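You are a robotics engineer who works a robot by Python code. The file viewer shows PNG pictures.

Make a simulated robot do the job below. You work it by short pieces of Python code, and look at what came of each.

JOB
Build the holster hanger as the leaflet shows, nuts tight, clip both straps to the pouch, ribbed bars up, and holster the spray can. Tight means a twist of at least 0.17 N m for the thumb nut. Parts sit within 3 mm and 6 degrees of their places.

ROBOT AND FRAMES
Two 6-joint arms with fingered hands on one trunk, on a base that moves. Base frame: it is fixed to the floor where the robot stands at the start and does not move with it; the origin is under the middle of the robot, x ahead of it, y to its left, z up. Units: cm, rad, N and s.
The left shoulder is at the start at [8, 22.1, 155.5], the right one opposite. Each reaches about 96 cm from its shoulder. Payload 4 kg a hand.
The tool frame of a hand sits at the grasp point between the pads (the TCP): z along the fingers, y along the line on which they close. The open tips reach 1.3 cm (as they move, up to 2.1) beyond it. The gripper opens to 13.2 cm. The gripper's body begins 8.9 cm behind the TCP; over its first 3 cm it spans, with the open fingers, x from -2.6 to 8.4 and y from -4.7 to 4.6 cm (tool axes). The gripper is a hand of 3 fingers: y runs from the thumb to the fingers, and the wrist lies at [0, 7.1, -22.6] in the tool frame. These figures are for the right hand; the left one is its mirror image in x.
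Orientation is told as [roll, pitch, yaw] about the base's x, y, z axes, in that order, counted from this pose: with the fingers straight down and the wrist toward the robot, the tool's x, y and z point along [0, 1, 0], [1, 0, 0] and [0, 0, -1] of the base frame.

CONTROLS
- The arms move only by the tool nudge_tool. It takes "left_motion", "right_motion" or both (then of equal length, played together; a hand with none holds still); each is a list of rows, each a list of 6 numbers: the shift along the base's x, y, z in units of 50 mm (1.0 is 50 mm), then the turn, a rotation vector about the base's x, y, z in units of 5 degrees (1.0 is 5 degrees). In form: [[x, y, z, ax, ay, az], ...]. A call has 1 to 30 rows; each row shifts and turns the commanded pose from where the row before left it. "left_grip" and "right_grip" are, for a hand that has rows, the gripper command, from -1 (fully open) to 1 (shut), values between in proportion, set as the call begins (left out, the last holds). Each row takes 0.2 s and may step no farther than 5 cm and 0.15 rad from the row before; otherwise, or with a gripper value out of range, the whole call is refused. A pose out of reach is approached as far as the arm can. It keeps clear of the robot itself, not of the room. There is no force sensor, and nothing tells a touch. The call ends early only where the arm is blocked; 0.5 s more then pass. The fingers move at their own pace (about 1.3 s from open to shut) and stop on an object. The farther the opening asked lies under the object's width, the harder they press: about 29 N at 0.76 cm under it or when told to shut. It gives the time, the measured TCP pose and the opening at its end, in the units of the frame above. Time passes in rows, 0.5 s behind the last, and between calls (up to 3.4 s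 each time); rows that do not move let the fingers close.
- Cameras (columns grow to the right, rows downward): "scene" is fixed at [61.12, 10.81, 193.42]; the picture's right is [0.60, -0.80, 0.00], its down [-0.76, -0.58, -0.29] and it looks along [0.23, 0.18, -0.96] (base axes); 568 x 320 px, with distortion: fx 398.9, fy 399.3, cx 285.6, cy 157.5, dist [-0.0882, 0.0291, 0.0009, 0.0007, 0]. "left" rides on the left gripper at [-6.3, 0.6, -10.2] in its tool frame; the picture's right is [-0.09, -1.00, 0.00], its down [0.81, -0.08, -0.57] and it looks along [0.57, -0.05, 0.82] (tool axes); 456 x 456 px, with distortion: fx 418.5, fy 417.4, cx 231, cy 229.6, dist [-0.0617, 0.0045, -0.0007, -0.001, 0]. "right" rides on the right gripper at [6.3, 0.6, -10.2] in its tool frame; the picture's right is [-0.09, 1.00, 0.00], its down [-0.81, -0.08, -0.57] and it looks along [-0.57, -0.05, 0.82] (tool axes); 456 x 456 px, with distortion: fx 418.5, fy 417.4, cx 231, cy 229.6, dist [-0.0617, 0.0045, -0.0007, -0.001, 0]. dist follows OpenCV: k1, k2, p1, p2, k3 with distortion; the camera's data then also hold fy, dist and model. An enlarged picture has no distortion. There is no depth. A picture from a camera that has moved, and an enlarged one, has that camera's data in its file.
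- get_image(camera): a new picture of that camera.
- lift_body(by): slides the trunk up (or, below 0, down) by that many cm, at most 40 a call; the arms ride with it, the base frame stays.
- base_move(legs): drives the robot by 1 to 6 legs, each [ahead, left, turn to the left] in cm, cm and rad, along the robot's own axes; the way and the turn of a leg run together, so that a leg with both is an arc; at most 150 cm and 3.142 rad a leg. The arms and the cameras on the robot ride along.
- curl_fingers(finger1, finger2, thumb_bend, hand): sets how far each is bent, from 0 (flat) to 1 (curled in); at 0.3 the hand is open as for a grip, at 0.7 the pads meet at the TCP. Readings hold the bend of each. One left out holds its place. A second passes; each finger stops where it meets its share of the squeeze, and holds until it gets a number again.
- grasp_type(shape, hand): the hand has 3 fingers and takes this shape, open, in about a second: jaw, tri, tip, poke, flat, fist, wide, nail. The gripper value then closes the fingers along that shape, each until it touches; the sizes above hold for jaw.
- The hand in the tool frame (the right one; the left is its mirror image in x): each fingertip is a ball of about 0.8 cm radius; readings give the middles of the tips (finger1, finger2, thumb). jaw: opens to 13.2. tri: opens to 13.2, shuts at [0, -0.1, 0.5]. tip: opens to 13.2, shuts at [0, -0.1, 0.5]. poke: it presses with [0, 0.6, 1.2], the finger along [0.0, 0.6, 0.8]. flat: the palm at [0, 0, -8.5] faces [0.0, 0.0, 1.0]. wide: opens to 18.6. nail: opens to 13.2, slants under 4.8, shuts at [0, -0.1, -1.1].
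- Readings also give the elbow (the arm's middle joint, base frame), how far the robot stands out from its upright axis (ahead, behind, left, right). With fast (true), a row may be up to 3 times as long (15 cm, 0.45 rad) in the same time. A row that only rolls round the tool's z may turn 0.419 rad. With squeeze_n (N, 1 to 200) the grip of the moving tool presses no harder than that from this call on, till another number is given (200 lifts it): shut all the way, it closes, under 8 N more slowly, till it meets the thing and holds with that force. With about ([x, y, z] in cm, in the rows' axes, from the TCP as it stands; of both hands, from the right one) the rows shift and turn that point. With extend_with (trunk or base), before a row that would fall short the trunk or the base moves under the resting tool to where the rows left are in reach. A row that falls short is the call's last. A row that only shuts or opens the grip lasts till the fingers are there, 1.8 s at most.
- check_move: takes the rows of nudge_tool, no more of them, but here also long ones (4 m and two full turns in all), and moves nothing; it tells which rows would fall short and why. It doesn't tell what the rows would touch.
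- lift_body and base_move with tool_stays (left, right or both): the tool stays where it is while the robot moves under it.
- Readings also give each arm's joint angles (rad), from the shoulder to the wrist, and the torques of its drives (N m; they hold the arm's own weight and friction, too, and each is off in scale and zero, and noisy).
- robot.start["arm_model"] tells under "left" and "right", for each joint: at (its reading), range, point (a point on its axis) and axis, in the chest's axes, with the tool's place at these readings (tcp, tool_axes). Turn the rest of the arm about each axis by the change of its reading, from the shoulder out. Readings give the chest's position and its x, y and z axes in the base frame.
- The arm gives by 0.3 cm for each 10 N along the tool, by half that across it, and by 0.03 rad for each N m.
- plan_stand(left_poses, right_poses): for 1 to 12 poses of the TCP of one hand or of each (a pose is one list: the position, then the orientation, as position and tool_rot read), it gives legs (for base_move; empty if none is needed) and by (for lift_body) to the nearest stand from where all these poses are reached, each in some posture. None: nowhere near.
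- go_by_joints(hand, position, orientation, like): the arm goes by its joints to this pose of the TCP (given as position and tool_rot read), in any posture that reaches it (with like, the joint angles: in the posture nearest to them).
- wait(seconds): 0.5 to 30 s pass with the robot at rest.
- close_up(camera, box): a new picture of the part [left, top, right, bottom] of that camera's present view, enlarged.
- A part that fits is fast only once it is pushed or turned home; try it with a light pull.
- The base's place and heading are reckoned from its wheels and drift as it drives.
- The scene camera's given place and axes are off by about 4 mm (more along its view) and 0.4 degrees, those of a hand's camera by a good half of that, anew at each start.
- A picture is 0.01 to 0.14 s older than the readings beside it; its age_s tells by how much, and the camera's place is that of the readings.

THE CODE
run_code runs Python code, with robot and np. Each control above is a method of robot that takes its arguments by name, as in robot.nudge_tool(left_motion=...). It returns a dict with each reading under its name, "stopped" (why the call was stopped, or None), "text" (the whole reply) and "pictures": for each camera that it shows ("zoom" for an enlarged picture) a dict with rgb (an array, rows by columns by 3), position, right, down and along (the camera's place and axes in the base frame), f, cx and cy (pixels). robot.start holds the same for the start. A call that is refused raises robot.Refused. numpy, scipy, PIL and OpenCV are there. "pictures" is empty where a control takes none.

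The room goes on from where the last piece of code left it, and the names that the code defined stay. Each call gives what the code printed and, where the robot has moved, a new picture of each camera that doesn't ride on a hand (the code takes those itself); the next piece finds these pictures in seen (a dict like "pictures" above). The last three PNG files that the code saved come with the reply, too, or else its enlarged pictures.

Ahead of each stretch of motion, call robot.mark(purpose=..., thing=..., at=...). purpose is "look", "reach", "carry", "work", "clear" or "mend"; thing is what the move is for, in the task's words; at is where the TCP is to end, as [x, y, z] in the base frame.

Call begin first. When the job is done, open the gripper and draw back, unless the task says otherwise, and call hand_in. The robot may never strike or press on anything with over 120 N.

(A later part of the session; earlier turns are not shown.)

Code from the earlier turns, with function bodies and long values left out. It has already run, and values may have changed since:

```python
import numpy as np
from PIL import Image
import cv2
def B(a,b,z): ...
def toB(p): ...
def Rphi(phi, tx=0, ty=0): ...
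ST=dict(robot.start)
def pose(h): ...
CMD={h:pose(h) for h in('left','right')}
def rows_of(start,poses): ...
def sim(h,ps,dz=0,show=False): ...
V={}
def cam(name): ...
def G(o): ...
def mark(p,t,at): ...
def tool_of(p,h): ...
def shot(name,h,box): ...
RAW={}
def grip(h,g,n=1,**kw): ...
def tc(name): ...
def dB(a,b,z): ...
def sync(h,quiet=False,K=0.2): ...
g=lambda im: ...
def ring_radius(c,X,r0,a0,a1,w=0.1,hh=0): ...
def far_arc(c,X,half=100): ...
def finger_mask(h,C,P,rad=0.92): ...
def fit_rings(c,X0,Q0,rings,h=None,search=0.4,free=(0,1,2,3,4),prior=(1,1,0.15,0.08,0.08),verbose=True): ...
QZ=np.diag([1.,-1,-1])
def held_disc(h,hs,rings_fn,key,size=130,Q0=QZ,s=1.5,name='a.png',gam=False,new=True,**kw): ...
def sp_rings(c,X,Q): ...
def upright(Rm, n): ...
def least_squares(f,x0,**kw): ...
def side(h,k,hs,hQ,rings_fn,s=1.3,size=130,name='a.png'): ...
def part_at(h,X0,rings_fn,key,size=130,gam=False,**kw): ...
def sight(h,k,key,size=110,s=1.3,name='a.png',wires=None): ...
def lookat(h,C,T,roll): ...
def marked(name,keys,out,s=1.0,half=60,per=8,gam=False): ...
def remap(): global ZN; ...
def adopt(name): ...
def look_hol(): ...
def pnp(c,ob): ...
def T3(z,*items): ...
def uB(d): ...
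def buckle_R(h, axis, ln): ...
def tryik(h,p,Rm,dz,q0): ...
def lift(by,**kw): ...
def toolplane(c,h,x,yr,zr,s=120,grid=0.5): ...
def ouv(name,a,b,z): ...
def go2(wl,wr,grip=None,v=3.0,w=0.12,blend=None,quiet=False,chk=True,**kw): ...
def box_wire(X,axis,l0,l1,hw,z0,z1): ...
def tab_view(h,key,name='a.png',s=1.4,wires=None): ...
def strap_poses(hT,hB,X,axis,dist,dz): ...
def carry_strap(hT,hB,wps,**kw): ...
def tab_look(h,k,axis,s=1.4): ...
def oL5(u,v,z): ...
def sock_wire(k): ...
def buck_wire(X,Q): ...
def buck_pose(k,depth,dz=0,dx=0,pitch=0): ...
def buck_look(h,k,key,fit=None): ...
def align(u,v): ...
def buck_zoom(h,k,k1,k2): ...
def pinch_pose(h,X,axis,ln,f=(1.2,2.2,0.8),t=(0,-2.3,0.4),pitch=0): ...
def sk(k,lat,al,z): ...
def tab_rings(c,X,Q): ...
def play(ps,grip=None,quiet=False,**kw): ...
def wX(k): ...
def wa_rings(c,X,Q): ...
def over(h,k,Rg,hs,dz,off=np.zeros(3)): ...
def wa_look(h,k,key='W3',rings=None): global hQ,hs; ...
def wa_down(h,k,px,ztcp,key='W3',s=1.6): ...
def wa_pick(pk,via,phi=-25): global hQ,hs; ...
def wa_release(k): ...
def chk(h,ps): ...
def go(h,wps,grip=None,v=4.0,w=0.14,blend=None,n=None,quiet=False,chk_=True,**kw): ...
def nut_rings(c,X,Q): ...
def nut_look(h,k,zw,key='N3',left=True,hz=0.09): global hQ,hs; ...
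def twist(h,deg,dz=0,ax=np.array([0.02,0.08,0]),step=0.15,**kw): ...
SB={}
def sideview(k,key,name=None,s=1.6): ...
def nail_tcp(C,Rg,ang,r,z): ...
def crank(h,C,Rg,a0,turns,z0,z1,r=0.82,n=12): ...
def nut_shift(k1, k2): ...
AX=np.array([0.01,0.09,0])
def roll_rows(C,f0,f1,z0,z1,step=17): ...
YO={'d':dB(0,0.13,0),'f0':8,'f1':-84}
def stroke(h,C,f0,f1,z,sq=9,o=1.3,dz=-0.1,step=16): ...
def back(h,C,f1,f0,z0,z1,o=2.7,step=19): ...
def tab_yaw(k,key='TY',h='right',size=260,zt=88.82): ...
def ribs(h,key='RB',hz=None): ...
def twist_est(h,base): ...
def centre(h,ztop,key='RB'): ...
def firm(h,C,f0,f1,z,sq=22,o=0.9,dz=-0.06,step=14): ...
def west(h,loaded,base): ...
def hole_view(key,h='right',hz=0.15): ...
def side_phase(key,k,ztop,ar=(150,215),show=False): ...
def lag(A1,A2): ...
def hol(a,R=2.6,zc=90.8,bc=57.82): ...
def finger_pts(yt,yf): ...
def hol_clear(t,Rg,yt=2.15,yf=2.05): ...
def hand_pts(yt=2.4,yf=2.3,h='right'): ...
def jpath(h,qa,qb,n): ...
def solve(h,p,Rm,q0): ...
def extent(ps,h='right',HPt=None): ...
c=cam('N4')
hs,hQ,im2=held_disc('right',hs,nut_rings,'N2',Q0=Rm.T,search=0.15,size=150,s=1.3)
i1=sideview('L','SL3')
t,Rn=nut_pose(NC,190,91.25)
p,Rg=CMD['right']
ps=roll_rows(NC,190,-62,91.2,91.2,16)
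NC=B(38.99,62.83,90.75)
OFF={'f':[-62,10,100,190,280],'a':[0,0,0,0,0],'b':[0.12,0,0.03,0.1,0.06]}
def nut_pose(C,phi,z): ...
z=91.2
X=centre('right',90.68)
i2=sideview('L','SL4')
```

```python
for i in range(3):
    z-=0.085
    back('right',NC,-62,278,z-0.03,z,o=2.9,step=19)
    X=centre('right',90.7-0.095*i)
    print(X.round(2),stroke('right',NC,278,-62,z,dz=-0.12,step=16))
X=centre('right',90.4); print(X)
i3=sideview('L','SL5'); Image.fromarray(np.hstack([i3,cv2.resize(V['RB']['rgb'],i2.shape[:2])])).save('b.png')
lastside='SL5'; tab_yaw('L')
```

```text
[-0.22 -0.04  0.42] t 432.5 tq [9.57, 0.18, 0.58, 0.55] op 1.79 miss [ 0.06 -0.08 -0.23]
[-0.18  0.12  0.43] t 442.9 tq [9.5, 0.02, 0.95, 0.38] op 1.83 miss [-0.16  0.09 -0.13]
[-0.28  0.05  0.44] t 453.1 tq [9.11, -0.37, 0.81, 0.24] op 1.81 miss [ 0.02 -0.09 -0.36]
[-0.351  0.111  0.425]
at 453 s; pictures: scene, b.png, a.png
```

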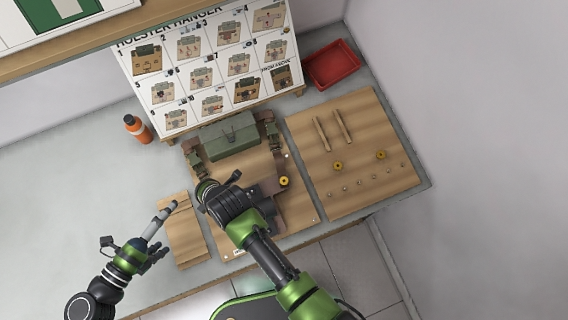

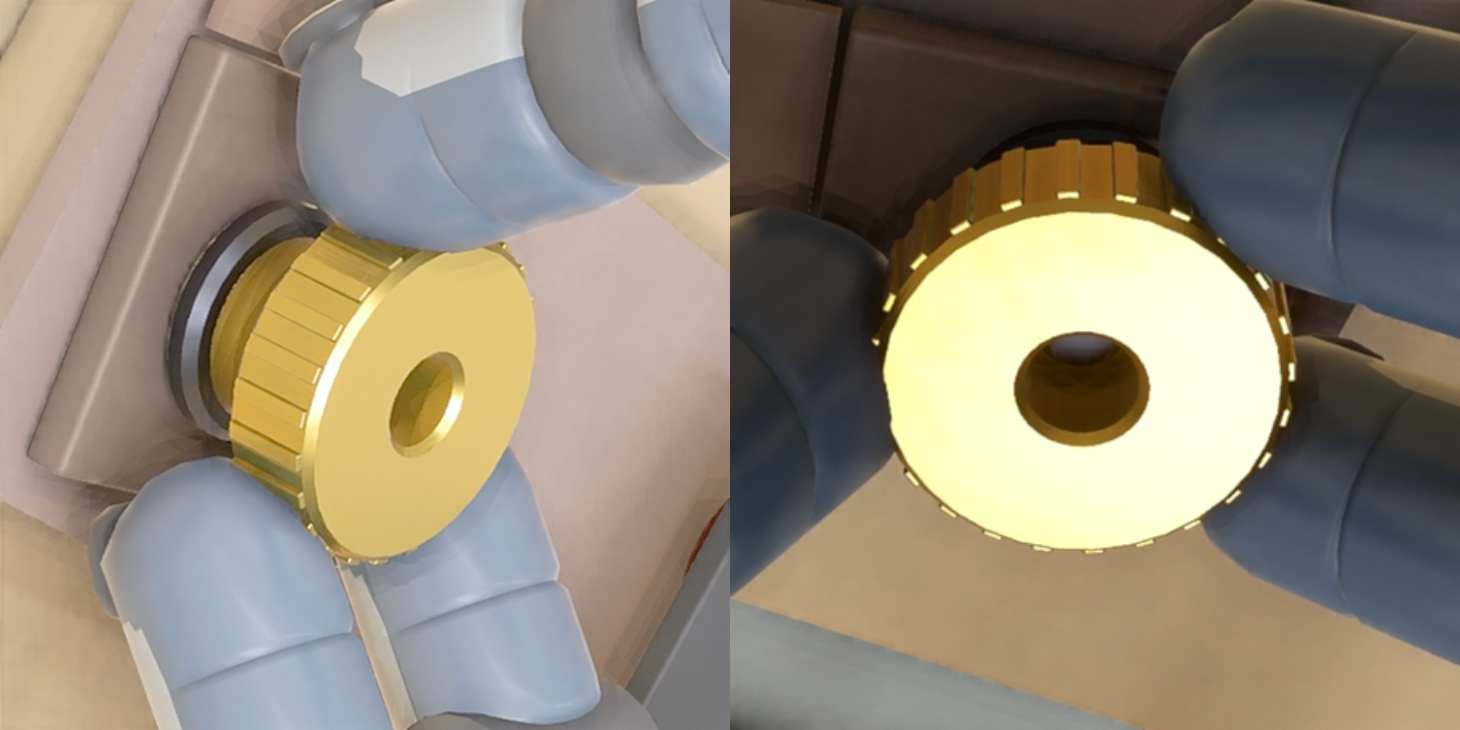

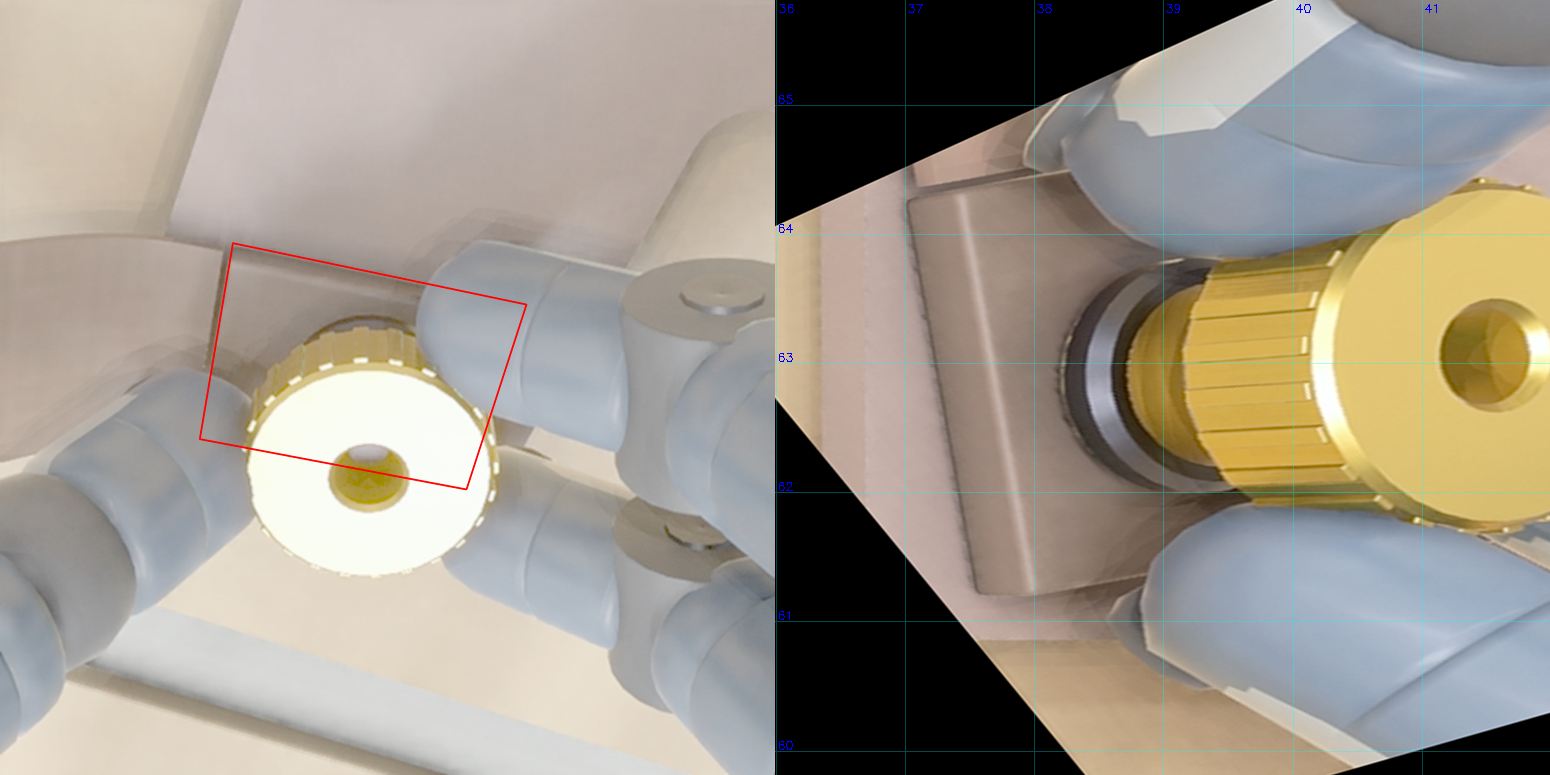

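```python
import inspect
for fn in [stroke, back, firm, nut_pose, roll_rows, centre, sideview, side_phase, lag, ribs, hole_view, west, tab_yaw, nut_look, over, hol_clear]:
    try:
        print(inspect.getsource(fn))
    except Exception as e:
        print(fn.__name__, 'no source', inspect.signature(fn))
print(z, NC, OFF)
```

```text
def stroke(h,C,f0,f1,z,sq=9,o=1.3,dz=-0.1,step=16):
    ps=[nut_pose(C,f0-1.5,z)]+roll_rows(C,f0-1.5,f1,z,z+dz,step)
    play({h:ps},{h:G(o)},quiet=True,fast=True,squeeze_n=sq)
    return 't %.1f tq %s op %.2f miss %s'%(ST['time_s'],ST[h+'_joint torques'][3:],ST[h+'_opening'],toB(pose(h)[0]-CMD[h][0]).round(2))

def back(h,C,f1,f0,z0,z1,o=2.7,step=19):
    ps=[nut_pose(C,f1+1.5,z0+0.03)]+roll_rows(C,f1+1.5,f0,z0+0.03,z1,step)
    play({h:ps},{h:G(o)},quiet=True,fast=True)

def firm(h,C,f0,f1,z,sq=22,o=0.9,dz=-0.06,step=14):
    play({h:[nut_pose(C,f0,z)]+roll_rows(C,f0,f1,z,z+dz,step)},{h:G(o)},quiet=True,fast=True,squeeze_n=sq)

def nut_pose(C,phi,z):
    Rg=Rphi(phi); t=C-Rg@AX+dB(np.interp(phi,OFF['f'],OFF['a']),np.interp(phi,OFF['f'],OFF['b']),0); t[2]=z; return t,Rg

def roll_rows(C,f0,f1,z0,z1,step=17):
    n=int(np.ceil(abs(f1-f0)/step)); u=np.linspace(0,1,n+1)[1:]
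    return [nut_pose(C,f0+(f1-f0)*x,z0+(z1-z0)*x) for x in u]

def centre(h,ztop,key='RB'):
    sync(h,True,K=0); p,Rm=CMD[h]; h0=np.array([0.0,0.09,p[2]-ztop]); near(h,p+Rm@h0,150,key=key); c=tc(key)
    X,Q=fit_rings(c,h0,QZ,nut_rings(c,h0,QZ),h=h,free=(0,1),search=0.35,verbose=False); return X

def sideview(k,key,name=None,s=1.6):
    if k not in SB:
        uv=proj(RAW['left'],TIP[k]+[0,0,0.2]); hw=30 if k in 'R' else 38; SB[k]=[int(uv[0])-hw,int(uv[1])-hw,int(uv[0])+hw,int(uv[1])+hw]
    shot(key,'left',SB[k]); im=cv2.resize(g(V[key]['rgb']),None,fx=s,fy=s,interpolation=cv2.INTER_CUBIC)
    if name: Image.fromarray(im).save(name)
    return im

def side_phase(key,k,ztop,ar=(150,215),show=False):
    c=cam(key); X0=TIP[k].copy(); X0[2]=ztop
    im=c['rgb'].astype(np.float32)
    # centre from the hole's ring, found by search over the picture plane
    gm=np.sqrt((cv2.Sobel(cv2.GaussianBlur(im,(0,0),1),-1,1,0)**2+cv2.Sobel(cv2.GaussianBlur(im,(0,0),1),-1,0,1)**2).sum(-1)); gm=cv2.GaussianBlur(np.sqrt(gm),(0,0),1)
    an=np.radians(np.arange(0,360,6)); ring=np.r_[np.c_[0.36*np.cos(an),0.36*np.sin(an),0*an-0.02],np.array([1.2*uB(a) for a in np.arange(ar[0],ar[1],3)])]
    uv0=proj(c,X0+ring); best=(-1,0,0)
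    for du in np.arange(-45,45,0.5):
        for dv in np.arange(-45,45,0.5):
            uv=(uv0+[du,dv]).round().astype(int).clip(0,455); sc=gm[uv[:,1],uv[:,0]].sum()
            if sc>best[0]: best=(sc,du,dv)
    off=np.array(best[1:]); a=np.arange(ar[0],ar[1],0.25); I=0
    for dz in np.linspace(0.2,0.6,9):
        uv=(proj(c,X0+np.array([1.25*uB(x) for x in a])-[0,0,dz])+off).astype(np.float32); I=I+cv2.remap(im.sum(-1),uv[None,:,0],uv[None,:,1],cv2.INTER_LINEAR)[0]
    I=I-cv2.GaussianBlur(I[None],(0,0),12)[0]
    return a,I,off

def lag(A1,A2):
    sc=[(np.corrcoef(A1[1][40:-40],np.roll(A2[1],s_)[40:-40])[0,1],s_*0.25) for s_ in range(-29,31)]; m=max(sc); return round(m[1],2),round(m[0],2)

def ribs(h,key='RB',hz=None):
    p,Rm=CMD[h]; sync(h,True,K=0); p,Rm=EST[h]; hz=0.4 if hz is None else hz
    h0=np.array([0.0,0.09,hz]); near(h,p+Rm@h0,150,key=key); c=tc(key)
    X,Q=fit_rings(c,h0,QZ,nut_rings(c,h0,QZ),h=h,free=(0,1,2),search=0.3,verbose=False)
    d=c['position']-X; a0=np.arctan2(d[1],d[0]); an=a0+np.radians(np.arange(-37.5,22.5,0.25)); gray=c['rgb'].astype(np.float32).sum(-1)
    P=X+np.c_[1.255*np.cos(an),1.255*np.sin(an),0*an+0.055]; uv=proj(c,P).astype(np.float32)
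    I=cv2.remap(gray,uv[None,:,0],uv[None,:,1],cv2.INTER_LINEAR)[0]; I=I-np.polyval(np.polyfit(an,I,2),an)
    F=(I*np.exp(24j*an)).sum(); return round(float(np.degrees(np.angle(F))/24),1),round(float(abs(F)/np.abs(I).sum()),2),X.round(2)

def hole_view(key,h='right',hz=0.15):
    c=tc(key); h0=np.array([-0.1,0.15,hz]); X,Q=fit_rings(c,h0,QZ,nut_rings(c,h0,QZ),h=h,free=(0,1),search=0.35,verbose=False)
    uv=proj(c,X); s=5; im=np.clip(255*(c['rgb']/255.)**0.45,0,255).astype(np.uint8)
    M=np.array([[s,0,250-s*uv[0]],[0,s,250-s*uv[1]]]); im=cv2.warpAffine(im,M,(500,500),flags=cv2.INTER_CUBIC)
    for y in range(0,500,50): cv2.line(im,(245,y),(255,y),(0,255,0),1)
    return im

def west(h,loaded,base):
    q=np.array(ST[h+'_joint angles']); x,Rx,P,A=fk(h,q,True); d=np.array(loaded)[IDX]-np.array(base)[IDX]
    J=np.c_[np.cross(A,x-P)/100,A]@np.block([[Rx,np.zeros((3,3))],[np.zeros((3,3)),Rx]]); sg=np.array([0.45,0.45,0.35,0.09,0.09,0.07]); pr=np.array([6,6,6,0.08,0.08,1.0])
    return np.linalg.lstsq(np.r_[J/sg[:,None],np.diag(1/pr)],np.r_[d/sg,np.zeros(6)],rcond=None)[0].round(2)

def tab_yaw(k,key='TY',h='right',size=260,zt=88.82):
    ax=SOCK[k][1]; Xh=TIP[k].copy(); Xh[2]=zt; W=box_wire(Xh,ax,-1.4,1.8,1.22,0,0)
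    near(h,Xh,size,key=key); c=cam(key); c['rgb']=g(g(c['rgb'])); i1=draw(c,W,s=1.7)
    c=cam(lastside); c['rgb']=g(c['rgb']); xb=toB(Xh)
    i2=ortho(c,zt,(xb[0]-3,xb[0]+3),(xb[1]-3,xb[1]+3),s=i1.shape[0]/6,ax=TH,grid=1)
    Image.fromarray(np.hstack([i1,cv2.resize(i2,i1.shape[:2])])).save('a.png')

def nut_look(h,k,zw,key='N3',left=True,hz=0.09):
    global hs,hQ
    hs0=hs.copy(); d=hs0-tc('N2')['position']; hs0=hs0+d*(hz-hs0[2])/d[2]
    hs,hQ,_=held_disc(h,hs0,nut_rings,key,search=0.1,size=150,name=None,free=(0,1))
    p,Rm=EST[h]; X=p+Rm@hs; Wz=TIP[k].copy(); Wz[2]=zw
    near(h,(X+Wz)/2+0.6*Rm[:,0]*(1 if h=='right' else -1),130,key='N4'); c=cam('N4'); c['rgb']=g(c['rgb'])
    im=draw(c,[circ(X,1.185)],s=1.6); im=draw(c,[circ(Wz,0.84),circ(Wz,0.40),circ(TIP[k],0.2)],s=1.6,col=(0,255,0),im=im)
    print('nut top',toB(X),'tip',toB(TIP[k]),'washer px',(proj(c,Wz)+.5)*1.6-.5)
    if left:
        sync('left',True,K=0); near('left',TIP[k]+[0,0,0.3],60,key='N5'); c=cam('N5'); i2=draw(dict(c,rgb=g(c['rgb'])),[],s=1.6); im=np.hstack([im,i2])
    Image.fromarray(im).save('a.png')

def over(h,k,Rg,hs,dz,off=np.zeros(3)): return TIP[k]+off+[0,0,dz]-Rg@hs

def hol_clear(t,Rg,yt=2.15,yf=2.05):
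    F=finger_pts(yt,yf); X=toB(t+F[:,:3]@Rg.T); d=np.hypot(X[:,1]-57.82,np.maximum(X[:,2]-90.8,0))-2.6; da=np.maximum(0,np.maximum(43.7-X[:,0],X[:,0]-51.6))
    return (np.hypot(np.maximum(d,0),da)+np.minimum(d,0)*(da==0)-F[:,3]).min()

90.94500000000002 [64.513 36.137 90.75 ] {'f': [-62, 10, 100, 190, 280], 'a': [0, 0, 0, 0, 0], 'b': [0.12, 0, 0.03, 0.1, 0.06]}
at 453 s; pictures: none, as the robot has not moved
```

```python
im=sideview('L','SV0')
shot('RW','right'); c=cam('RW')
Image.fromarray(np.hstack([im,cv2.resize(g(c['rgb']),im.shape[:2][::-1])])).save('a.png')
print(SB)
```

```text
Traceback (most recent call last):
  File "code224", line 2, in <module>
    shot('RW','right'); c=cam('RW')
    ~~~~^^^^^^^^^^^^^^
TypeError: shot() missing 1 required positional argument: 'box'
at 453 s; pictures: 1299_zoom.png
```

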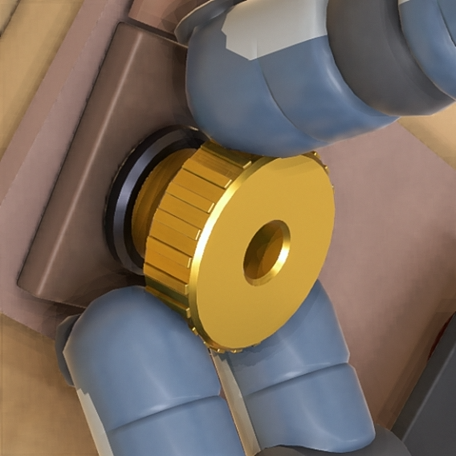

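```python
import linecache
print(CMD['right'][0],pose('right')[0])
mark('work','thumb nut',nut_pose(NC,-62,90.85)[0])
z=90.95
back('right',NC,-62,278,z-0.1,z,o=2.9,step=19)
b0=ST['right_joint torques']; print('miss',toB(pose('right')[0]-CMD['right'][0]),b0)
X=centre('right',90.55); print(X); i1=sideview('L','SL6')
Image.fromarray(np.hstack([i1,cv2.resize(V['RB']['rgb'],i1.shape[:2])])).save('b.png')
print(toB(tool_of(RAW['right'],'right')[0]),toB(pose('right')[0]))
```

```text
[64.563 36.332 90.825] [64.54 36.24 90.47]
miss [-0.052  0.042 -0.52 ] [-0.53, 11.22, 0.21, 10.07, 0.11, 0.74, 0.41]
[-0.334  0.076  0.4  ]
[38.948 63.098 90.51 ] [38.916 63.021 90.43 ]
at 458 s; pictures: scene, b.png
```

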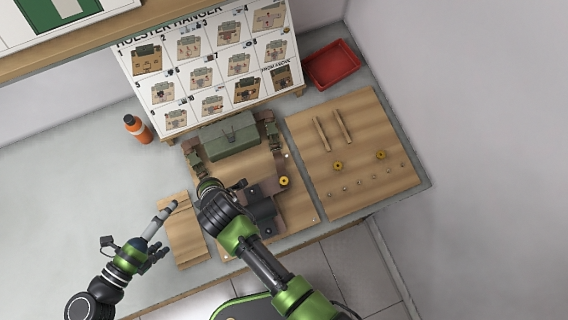

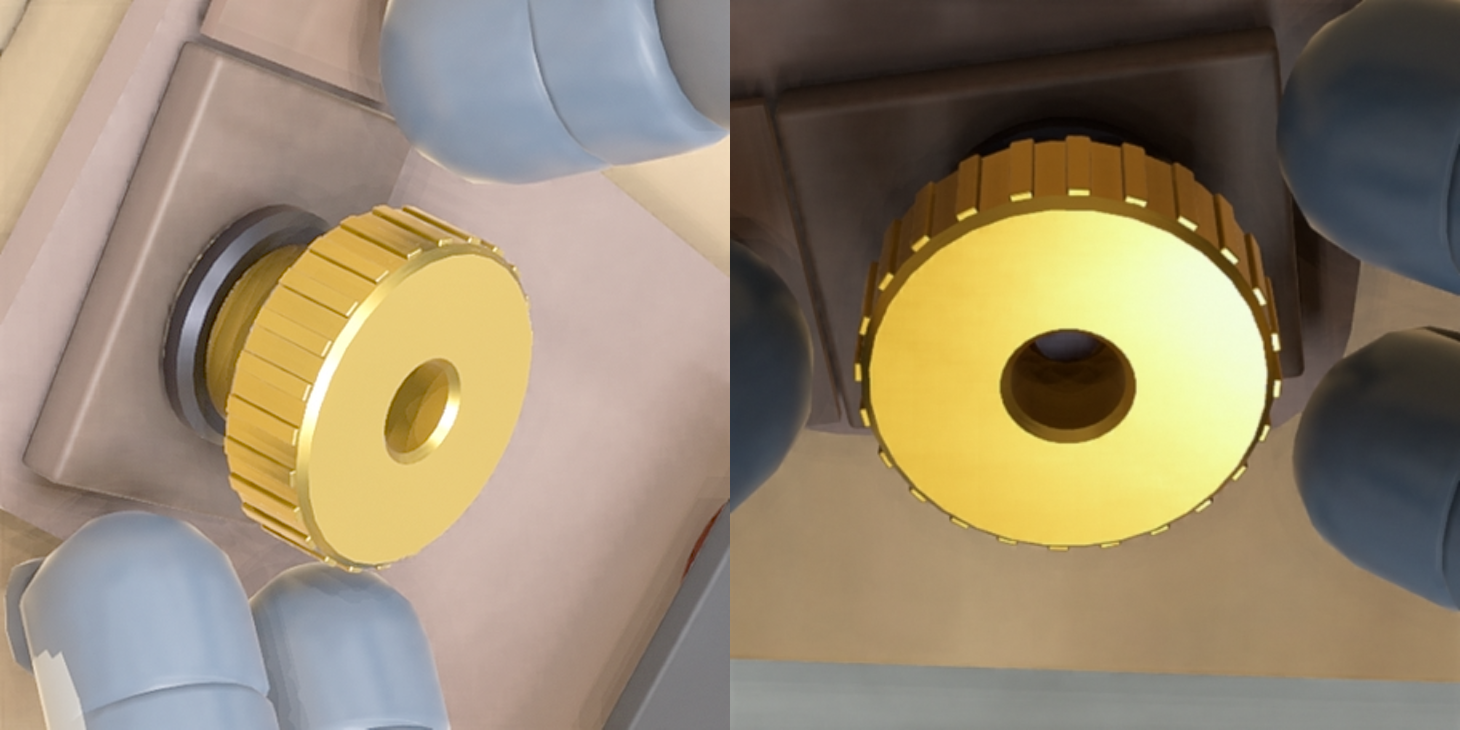

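```python
p,Rg=CMD['right']; p=p.copy(); p[2]=90.47; CMD['right']=(p,Rg)
c=tc('RB'); h0=np.array([0.0,0.09,-0.08])
X,Q=fit_rings(c,h0,QZ,nut_rings(c,h0,QZ),h='right',free=(0,1,2),search=0.2,verbose=True); print(X)
print(ST['chest position'],ST['trunk travel left (down, up)'])
```

```text
rings shift [-0.041  0.017 -0.064] tilt [0. 0.] n 144 inl 1.00 [-0.002, -0.002, 0.005]
[-0.041  0.073 -0.016]
[34.08, -2.19, 158.62] [-83.9, 0.1]
at 458 s; pictures: none, as the robot has not moved
```

```python
z=90.78
mark('work','thumb nut',nut_pose(NC,-55,z-0.06)[0])
firm('right',NC,278,-55,z,sq=14,o=1.1,dz=-0.08,step=15)
print('miss',toB(pose('right')[0]-CMD['right'][0]),ST['right_joint torques'],ST['right_fingertips'])
i1=sideview('L','SL6'); A1=side_phase('SL6','L',90.5)
play({'right':roll_rows(NC,-55,-62,z-0.08,z-0.08,8)},quiet=True); t2=ST['right_joint torques']
i2=sideview('L','SL7'); A2=side_phase('SL7','L',90.5); print(lag(A1,A2),t2,'miss',toB(pose('right')[0]-CMD['right'][0]))
Image.fromarray(np.hstack([i1,i2])).save('b.png')
X=centre('right',90.48); print(X); Image.fromarray(hole_view('RB')).save('a.png')
```

```text
miss [0.063 0.183 0.33 ] [-4.83, 10.35, 0.56, 7.76, 1.61, 0.07, 1.31] [[1.19, 0.84, 0.21], [-1.16, 1.96, 0.55], [0.01, -1.54, 0.39]]
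(0.5, np.float64(1.0)) [-5.79, 9.64, 0.0, 8.55, 1.77, 0.12, 1.25] miss [0.067 0.183 0.31 ]
[ 0.046 -0.177  0.22 ]
at 464 s; pictures: scene, b.png, a.png
```

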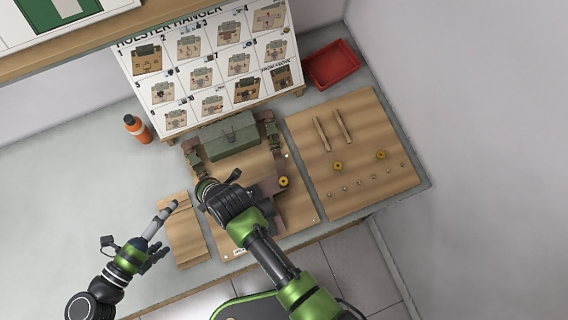

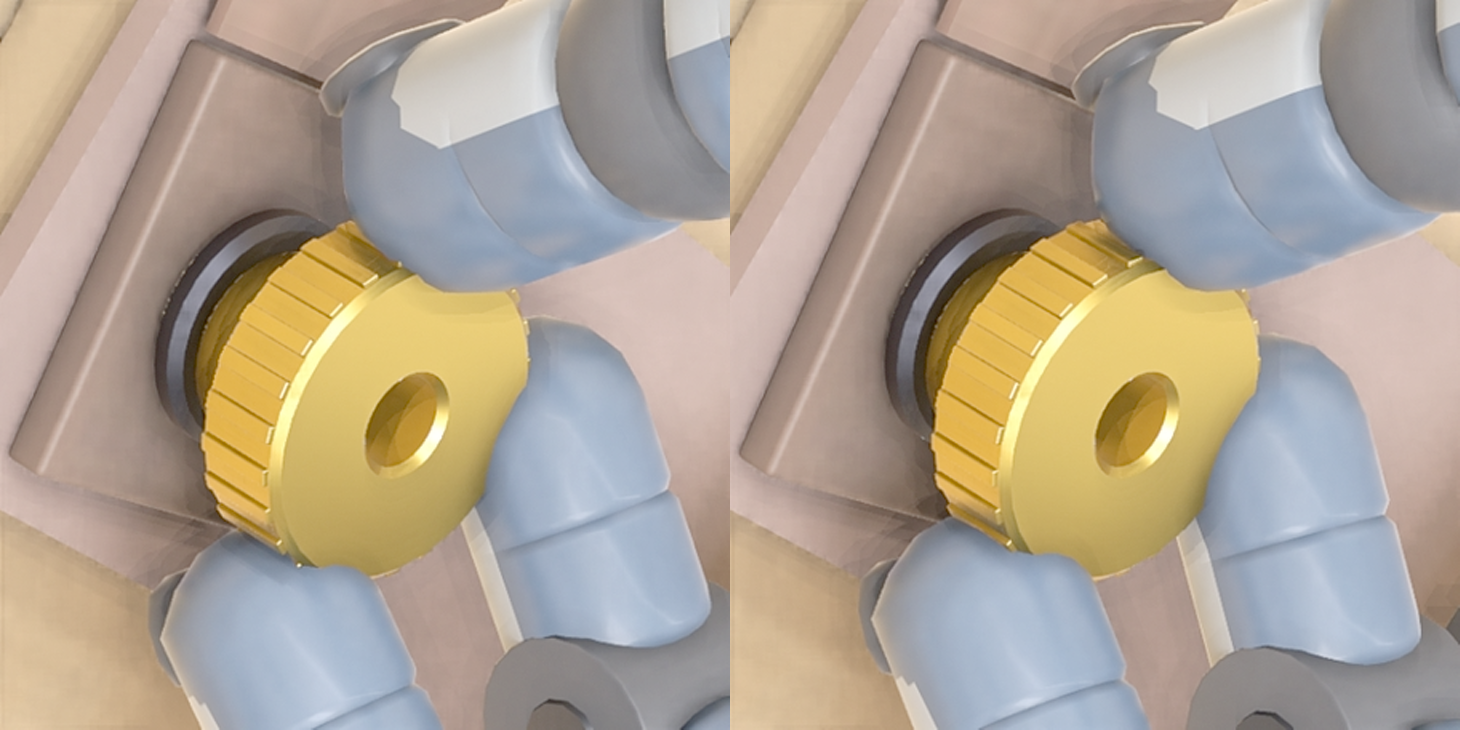

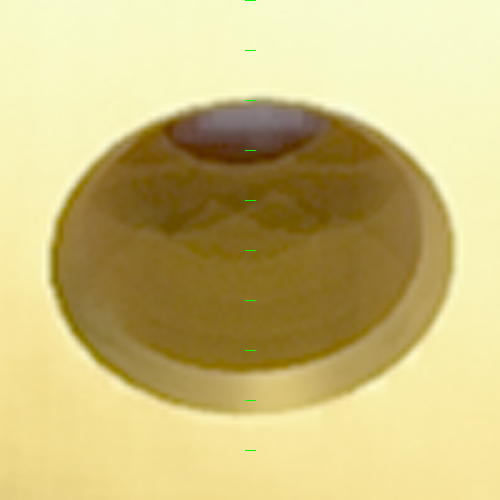

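```python
grip('right',G(3.0),1); b1=ST['right_joint torques']; print(b1,'west',west('right',t2,b1),'miss',toB(pose('right')[0]-CMD['right'][0]))
sync('right',K=0.8)
X=centre('right',90.46); print(X); i1=sideview('L','SL6'); A0=side_phase('SL6','L',90.5); print(lag(A2,A0))
Image.fromarray(np.hstack([i1,cv2.resize(V['RB']['rgb'],i1.shape[:2])])).save('b.png')
```

```text
open 3.05 bend [0.6, 0.61, 0.61] tips [[1.16, 2.37, 0.48], [-1.17, 2.28, 0.44], [-0.03, -2.38, 0.48]]
[-1.94, 10.99, 0.45, 9.51, 0.15, 0.58, 0.52] west [-7.78 -0.58  1.55 -0.    0.01  0.02] miss [-0.175 -0.019  0.13 ]
right at [38.866 63.077 90.844] phi -61.6 miss [-0.091  0.065  0.18 ] (cam-tcp [0.168 0.169 0.101] ) rot [-0.001 -0.002  0.008] open 3.05 chest 158.74
[-0.099  0.199  0.384]
(-4.5, np.float64(0.91))
at 465 s; pictures: scene, b.png
```

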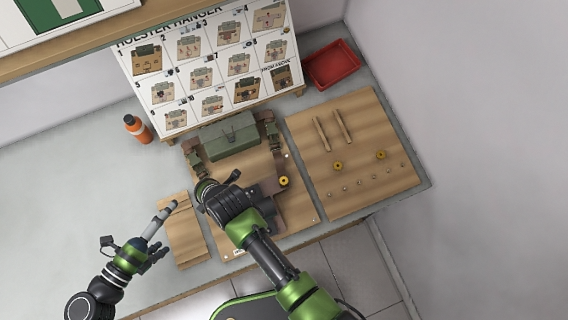

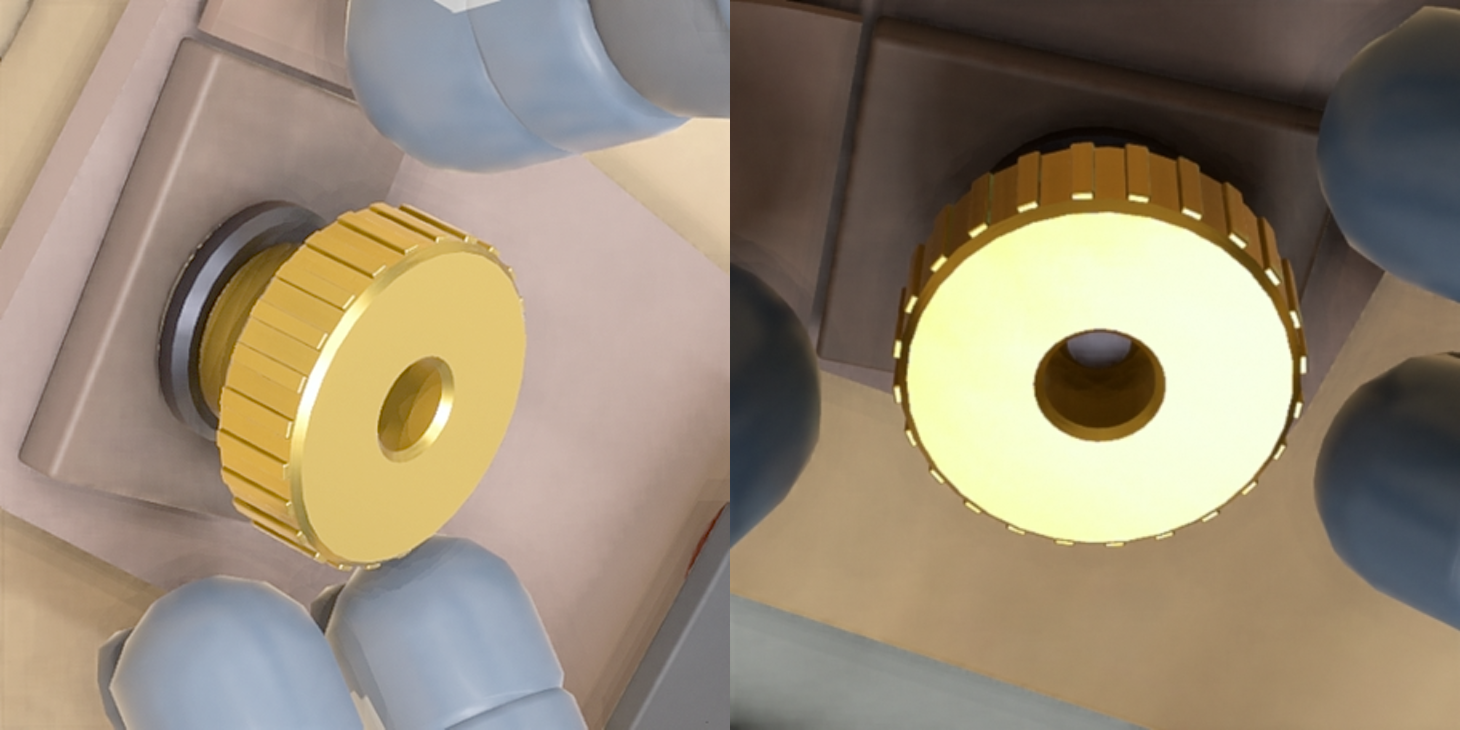

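```python
p,Rg=CMD['right']; print(toB(p+Rg@X))
OFF={'f':[-62,280],'a':[0,0],'b':[0,0]}
Xn=p+Rg@X; NC=Xn.copy(); NC=NC+dB(0.02,-0.1,0)
zt=90.58
mark('work','thumb nut',nut_pose(NC,-60,zt)[0])
play({'right':roll_rows(NC,-62,25,p[2],zt,18)},quiet=True,fast=True)
b1=ST['right_joint torques']; sync('right',K=0)
X=centre('right',90.46); print(X); c=tc('RB'); X3,Q=fit_rings(c,X,QZ,nut_rings(c,X,QZ),h='right',free=(0,1,2),search=0.2,verbose=True); print(X3)
i1=sideview('L','SL6'); Image.fromarray(np.hstack([i1,cv2.resize(V['RB']['rgb'],i1.shape[:2])])).save('b.png')
```

```text
[38.875 62.855 90.46 ]
right at [38.817 62.707 90.58 ] phi 24.9 miss [-0.082 -0.011  0.002] (cam-tcp [0.058 0.041 0.004] ) rot [-0.002  0.    -0.003] open 3.03 chest 158.66
[0.068 0.124 0.12 ]
rings shift [-0.007 -0.    -0.011] tilt [0. 0.] n 128 inl 0.84 [0.0, 0.0, 0.001]
[0.061 0.125 0.131]
at 467 s; pictures: scene, b.png
```

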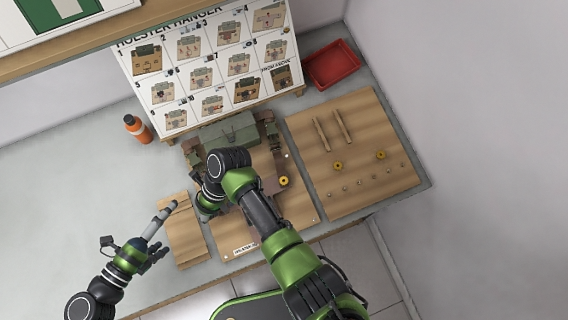

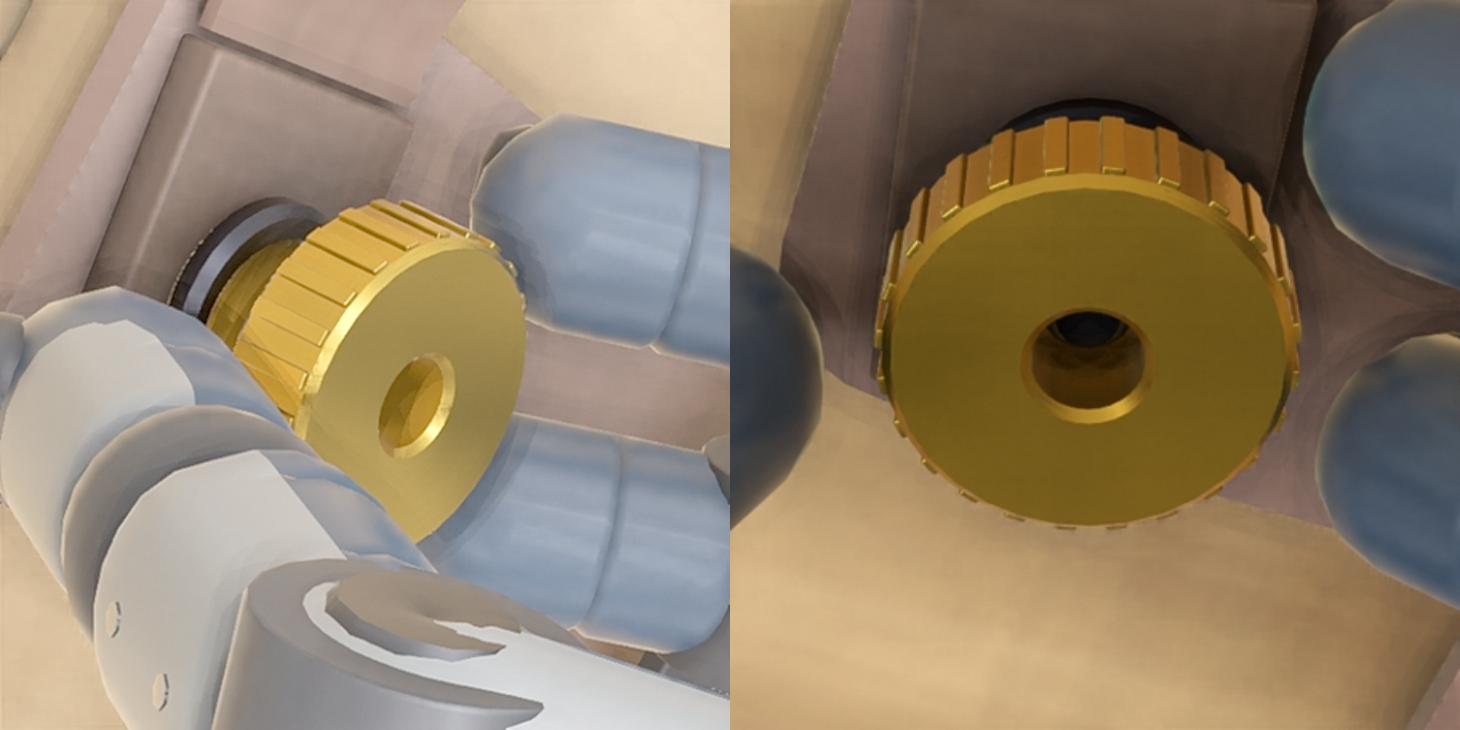

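```python
NC=B(38.90,62.82,90.46)
firm('right',NC,25,-50,zt,sq=29,o=0.6,dz=-0.03,step=10); t1=ST['right_joint torques']
print('miss',toB(pose('right')[0]-CMD['right'][0]),t1,ST['right_fingertips'])
i1=sideview('L','SL6'); A1=side_phase('SL6','L',90.46); r0=ribs('right','RB0',0.15)
play({'right':roll_rows(NC,-50,-56,zt-0.03,zt-0.03,8)},quiet=True); t2=ST['right_joint torques']
i2=sideview('L','SL7'); A2=side_phase('SL7','L',90.46); r1=ribs('right','RB1',0.15); print(lag(A1,A2),t2,r0,r1,ST['right_fingertips'])
Image.fromarray(np.hstack([i1,i2])).save('b.png'); Image.fromarray(cv2.resize(np.hstack([V['RB0']['rgb'],V['RB1']['rgb']]),None,fx=1.5,fy=1.5)).save('a.png')
```

```text
miss [-0.072  0.042  0.04 ] [-1.76, 9.88, 0.26, 8.62, 0.39, 0.16, 0.82] [[1.14, 1.49, 0.36], [-1.25, 1.53, 0.32], [-0.01, -1.67, 0.12]]
(4.25, np.float64(0.91)) [-1.38, 7.98, 0.26, 8.15, 0.14, -0.26, 0.87] (-6.6, 0.64, array([-0.  ,  0.17, -0.06])) (7.1, 0.64, array([ 0.01,  0.16, -0.07])) [[1.14, 1.49, 0.36], [-1.25, 1.53, 0.32], [-0.01, -1.67, 0.12]]
at 470 s; pictures: scene, b.png, a.png
```

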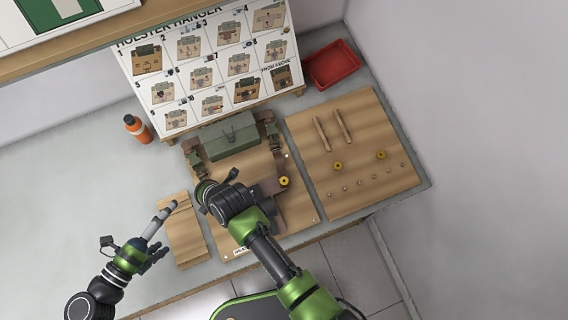

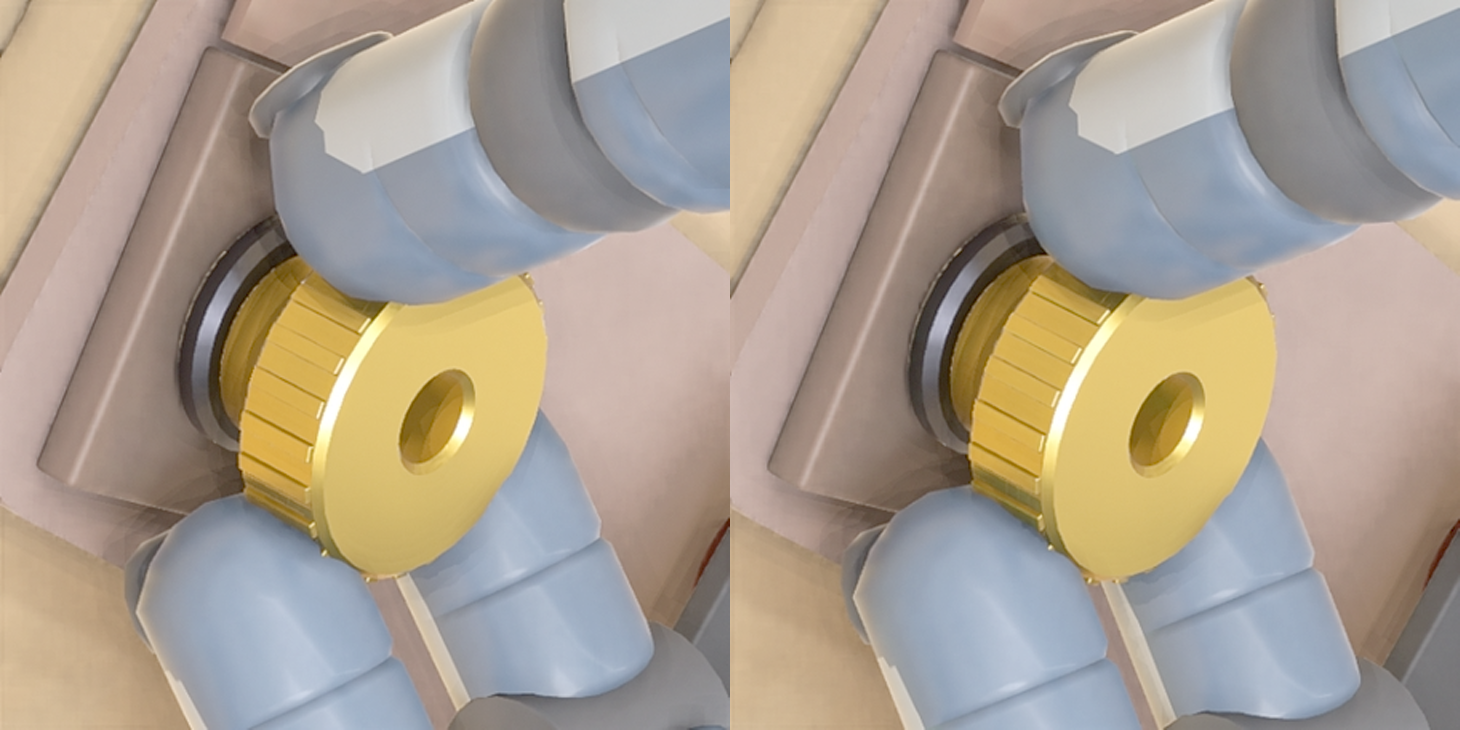

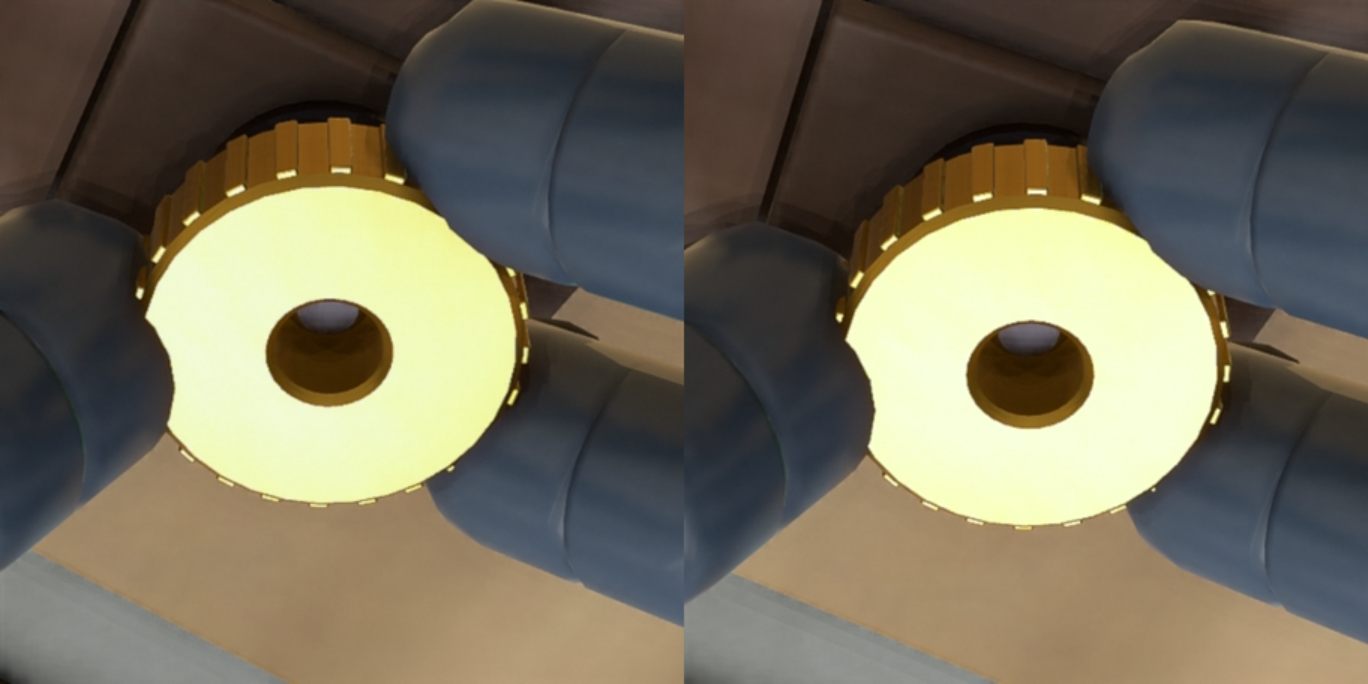

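```python
def tight_test(k,C,f1,z,ztop,df=-6):
    t1=ST['right_joint torques']; i1=sideview(k,'SL6'); A1=side_phase('SL6',k,ztop); r0=ribs('right','RB0',0.1)
    play({'right':roll_rows(C,f1,f1+df,z,z,8)},quiet=True); t2=ST['right_joint torques']
    i2=sideview(k,'SL7'); A2=side_phase('SL7',k,ztop); r1=ribs('right','RB1',0.1)
    print('side lag',lag(A1,A2),'slip in hand',round((r0[0]-r1[0]+7.5)%15-7.5,1),r1[2],'\n',t1,t2,ST['right_fingertips'],'miss',toB(pose('right')[0]-CMD['right'][0]))
    Image.fromarray(np.hstack([i1,i2])).save('b.png'); Image.fromarray(cv2.resize(np.hstack([V['RB0']['rgb'],V['RB1']['rgb']]),None,fx=1.2,fy=1.2)).save('a.png')
    return np.mean([t1,t2],0)
back('right',NC,-56,25,zt-0.03,zt,o=2.9); b1=ST['right_joint torques']; print('miss',toB(pose('right')[0]-CMD['right'][0])); print(centre('right',90.46))
firm('right',NC,25,-50,zt,sq=29,o=0.6,dz=-0.08,step=10)
tl=tight_test('L',NC,-50,zt-0.08,90.46)
```

```text
miss [-0.01  -0.186  0.12 ]
[0.07  0.094 0.12 ]
side lag (6.0, np.float64(0.59)) slip in hand 5.7 [-0.19 -0.14  0.03] 
 [3.81, 13.25, 0.08, 10.56, -2.0, 1.59, -0.19] [4.69, 10.52, 0.36, 8.97, -2.32, 0.81, -0.28] [[1.24, 1.73, 0.48], [-1.24, 0.51, 0.05], [0.01, -1.4, 0.24]] miss [-0.477 -0.173  0.05 ]
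at 475 s; pictures: scene, b.png, a.png
```

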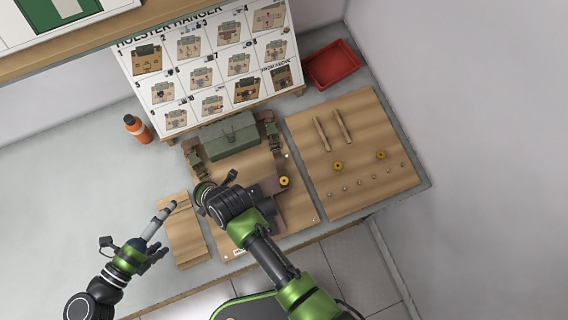

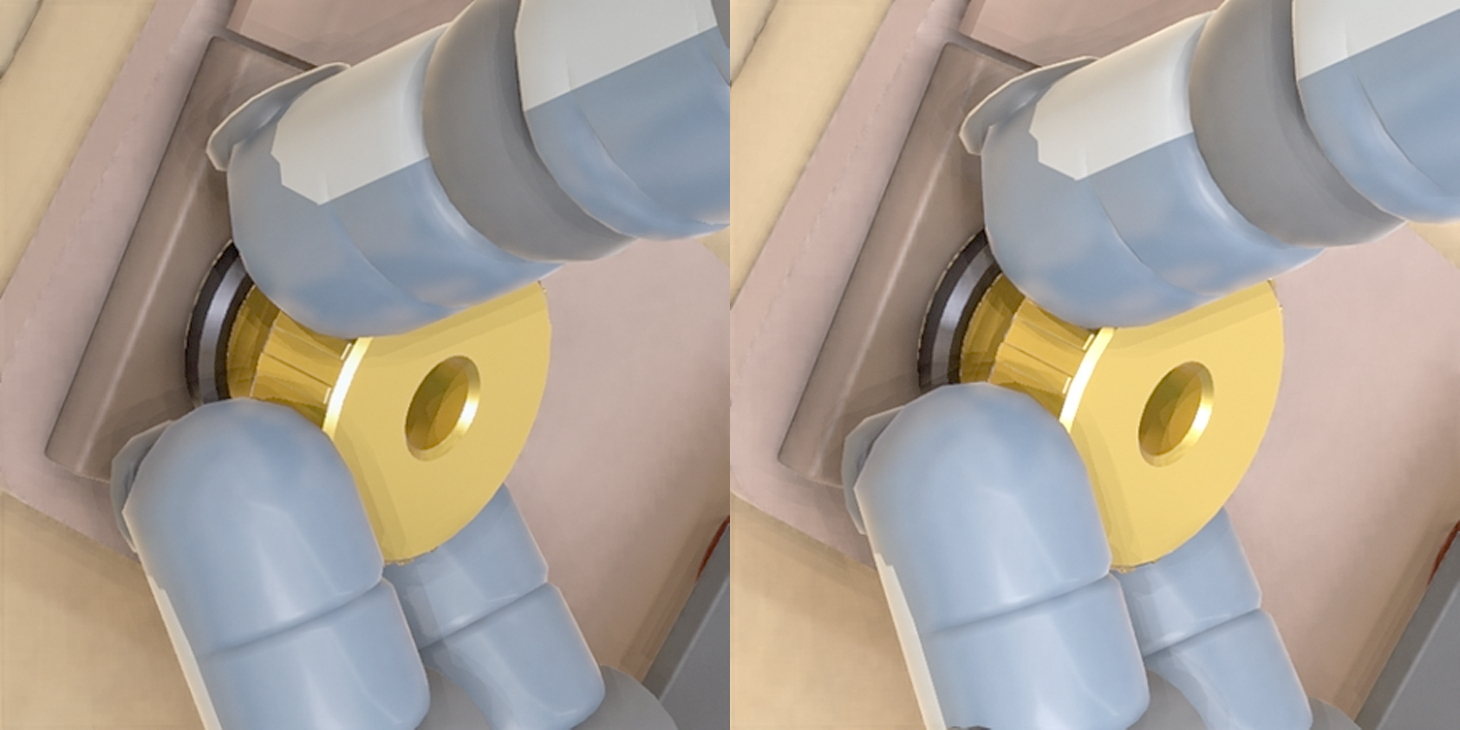

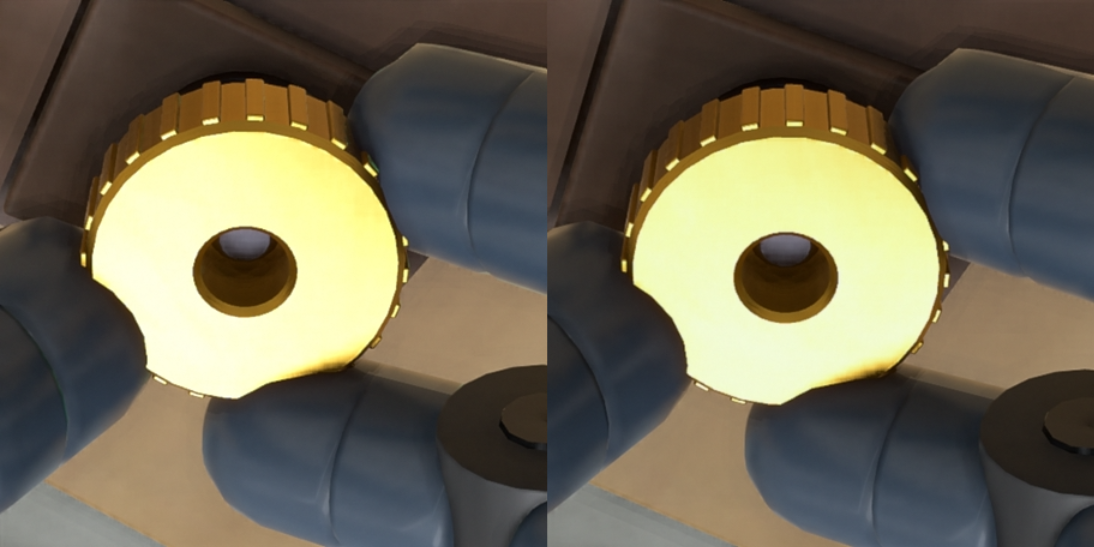

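```python
play({'right':[nut_pose(NC,-52,zt)]+roll_rows(NC,-52,-28,zt,zt,13)},{'right':G(3.0)},quiet=True,fast=True)
b1=ST['right_joint torques']; print(b1,west('right',tl,b1)); sync('right',K=0.6)
X=centre('right',90.46); print(X); p,Rg=CMD['right']; print(toB(p+Rg@X))
i1=sideview('L','SL6'); Image.fromarray(np.hstack([i1,cv2.resize(V['RB']['rgb'],i1.shape[:2])])).save('b.png')
```

```text
[-0.83, 13.75, 0.24, 8.61, 0.45, 0.62, 0.27] [ 6.83  9.99 -1.11  0.01  0.09  0.23]
right at [38.84  62.807 90.575] phi -28.5 miss [ 0.04  -0.077 -0.008] (cam-tcp [-0.036  0.106 -0.116] ) rot [ 0.004  0.004 -0.009] open 2.89 chest 158.74
[ 0.12  -0.027  0.115]
[38.873 62.926 90.46 ]
at 477 s; pictures: scene, b.png
```

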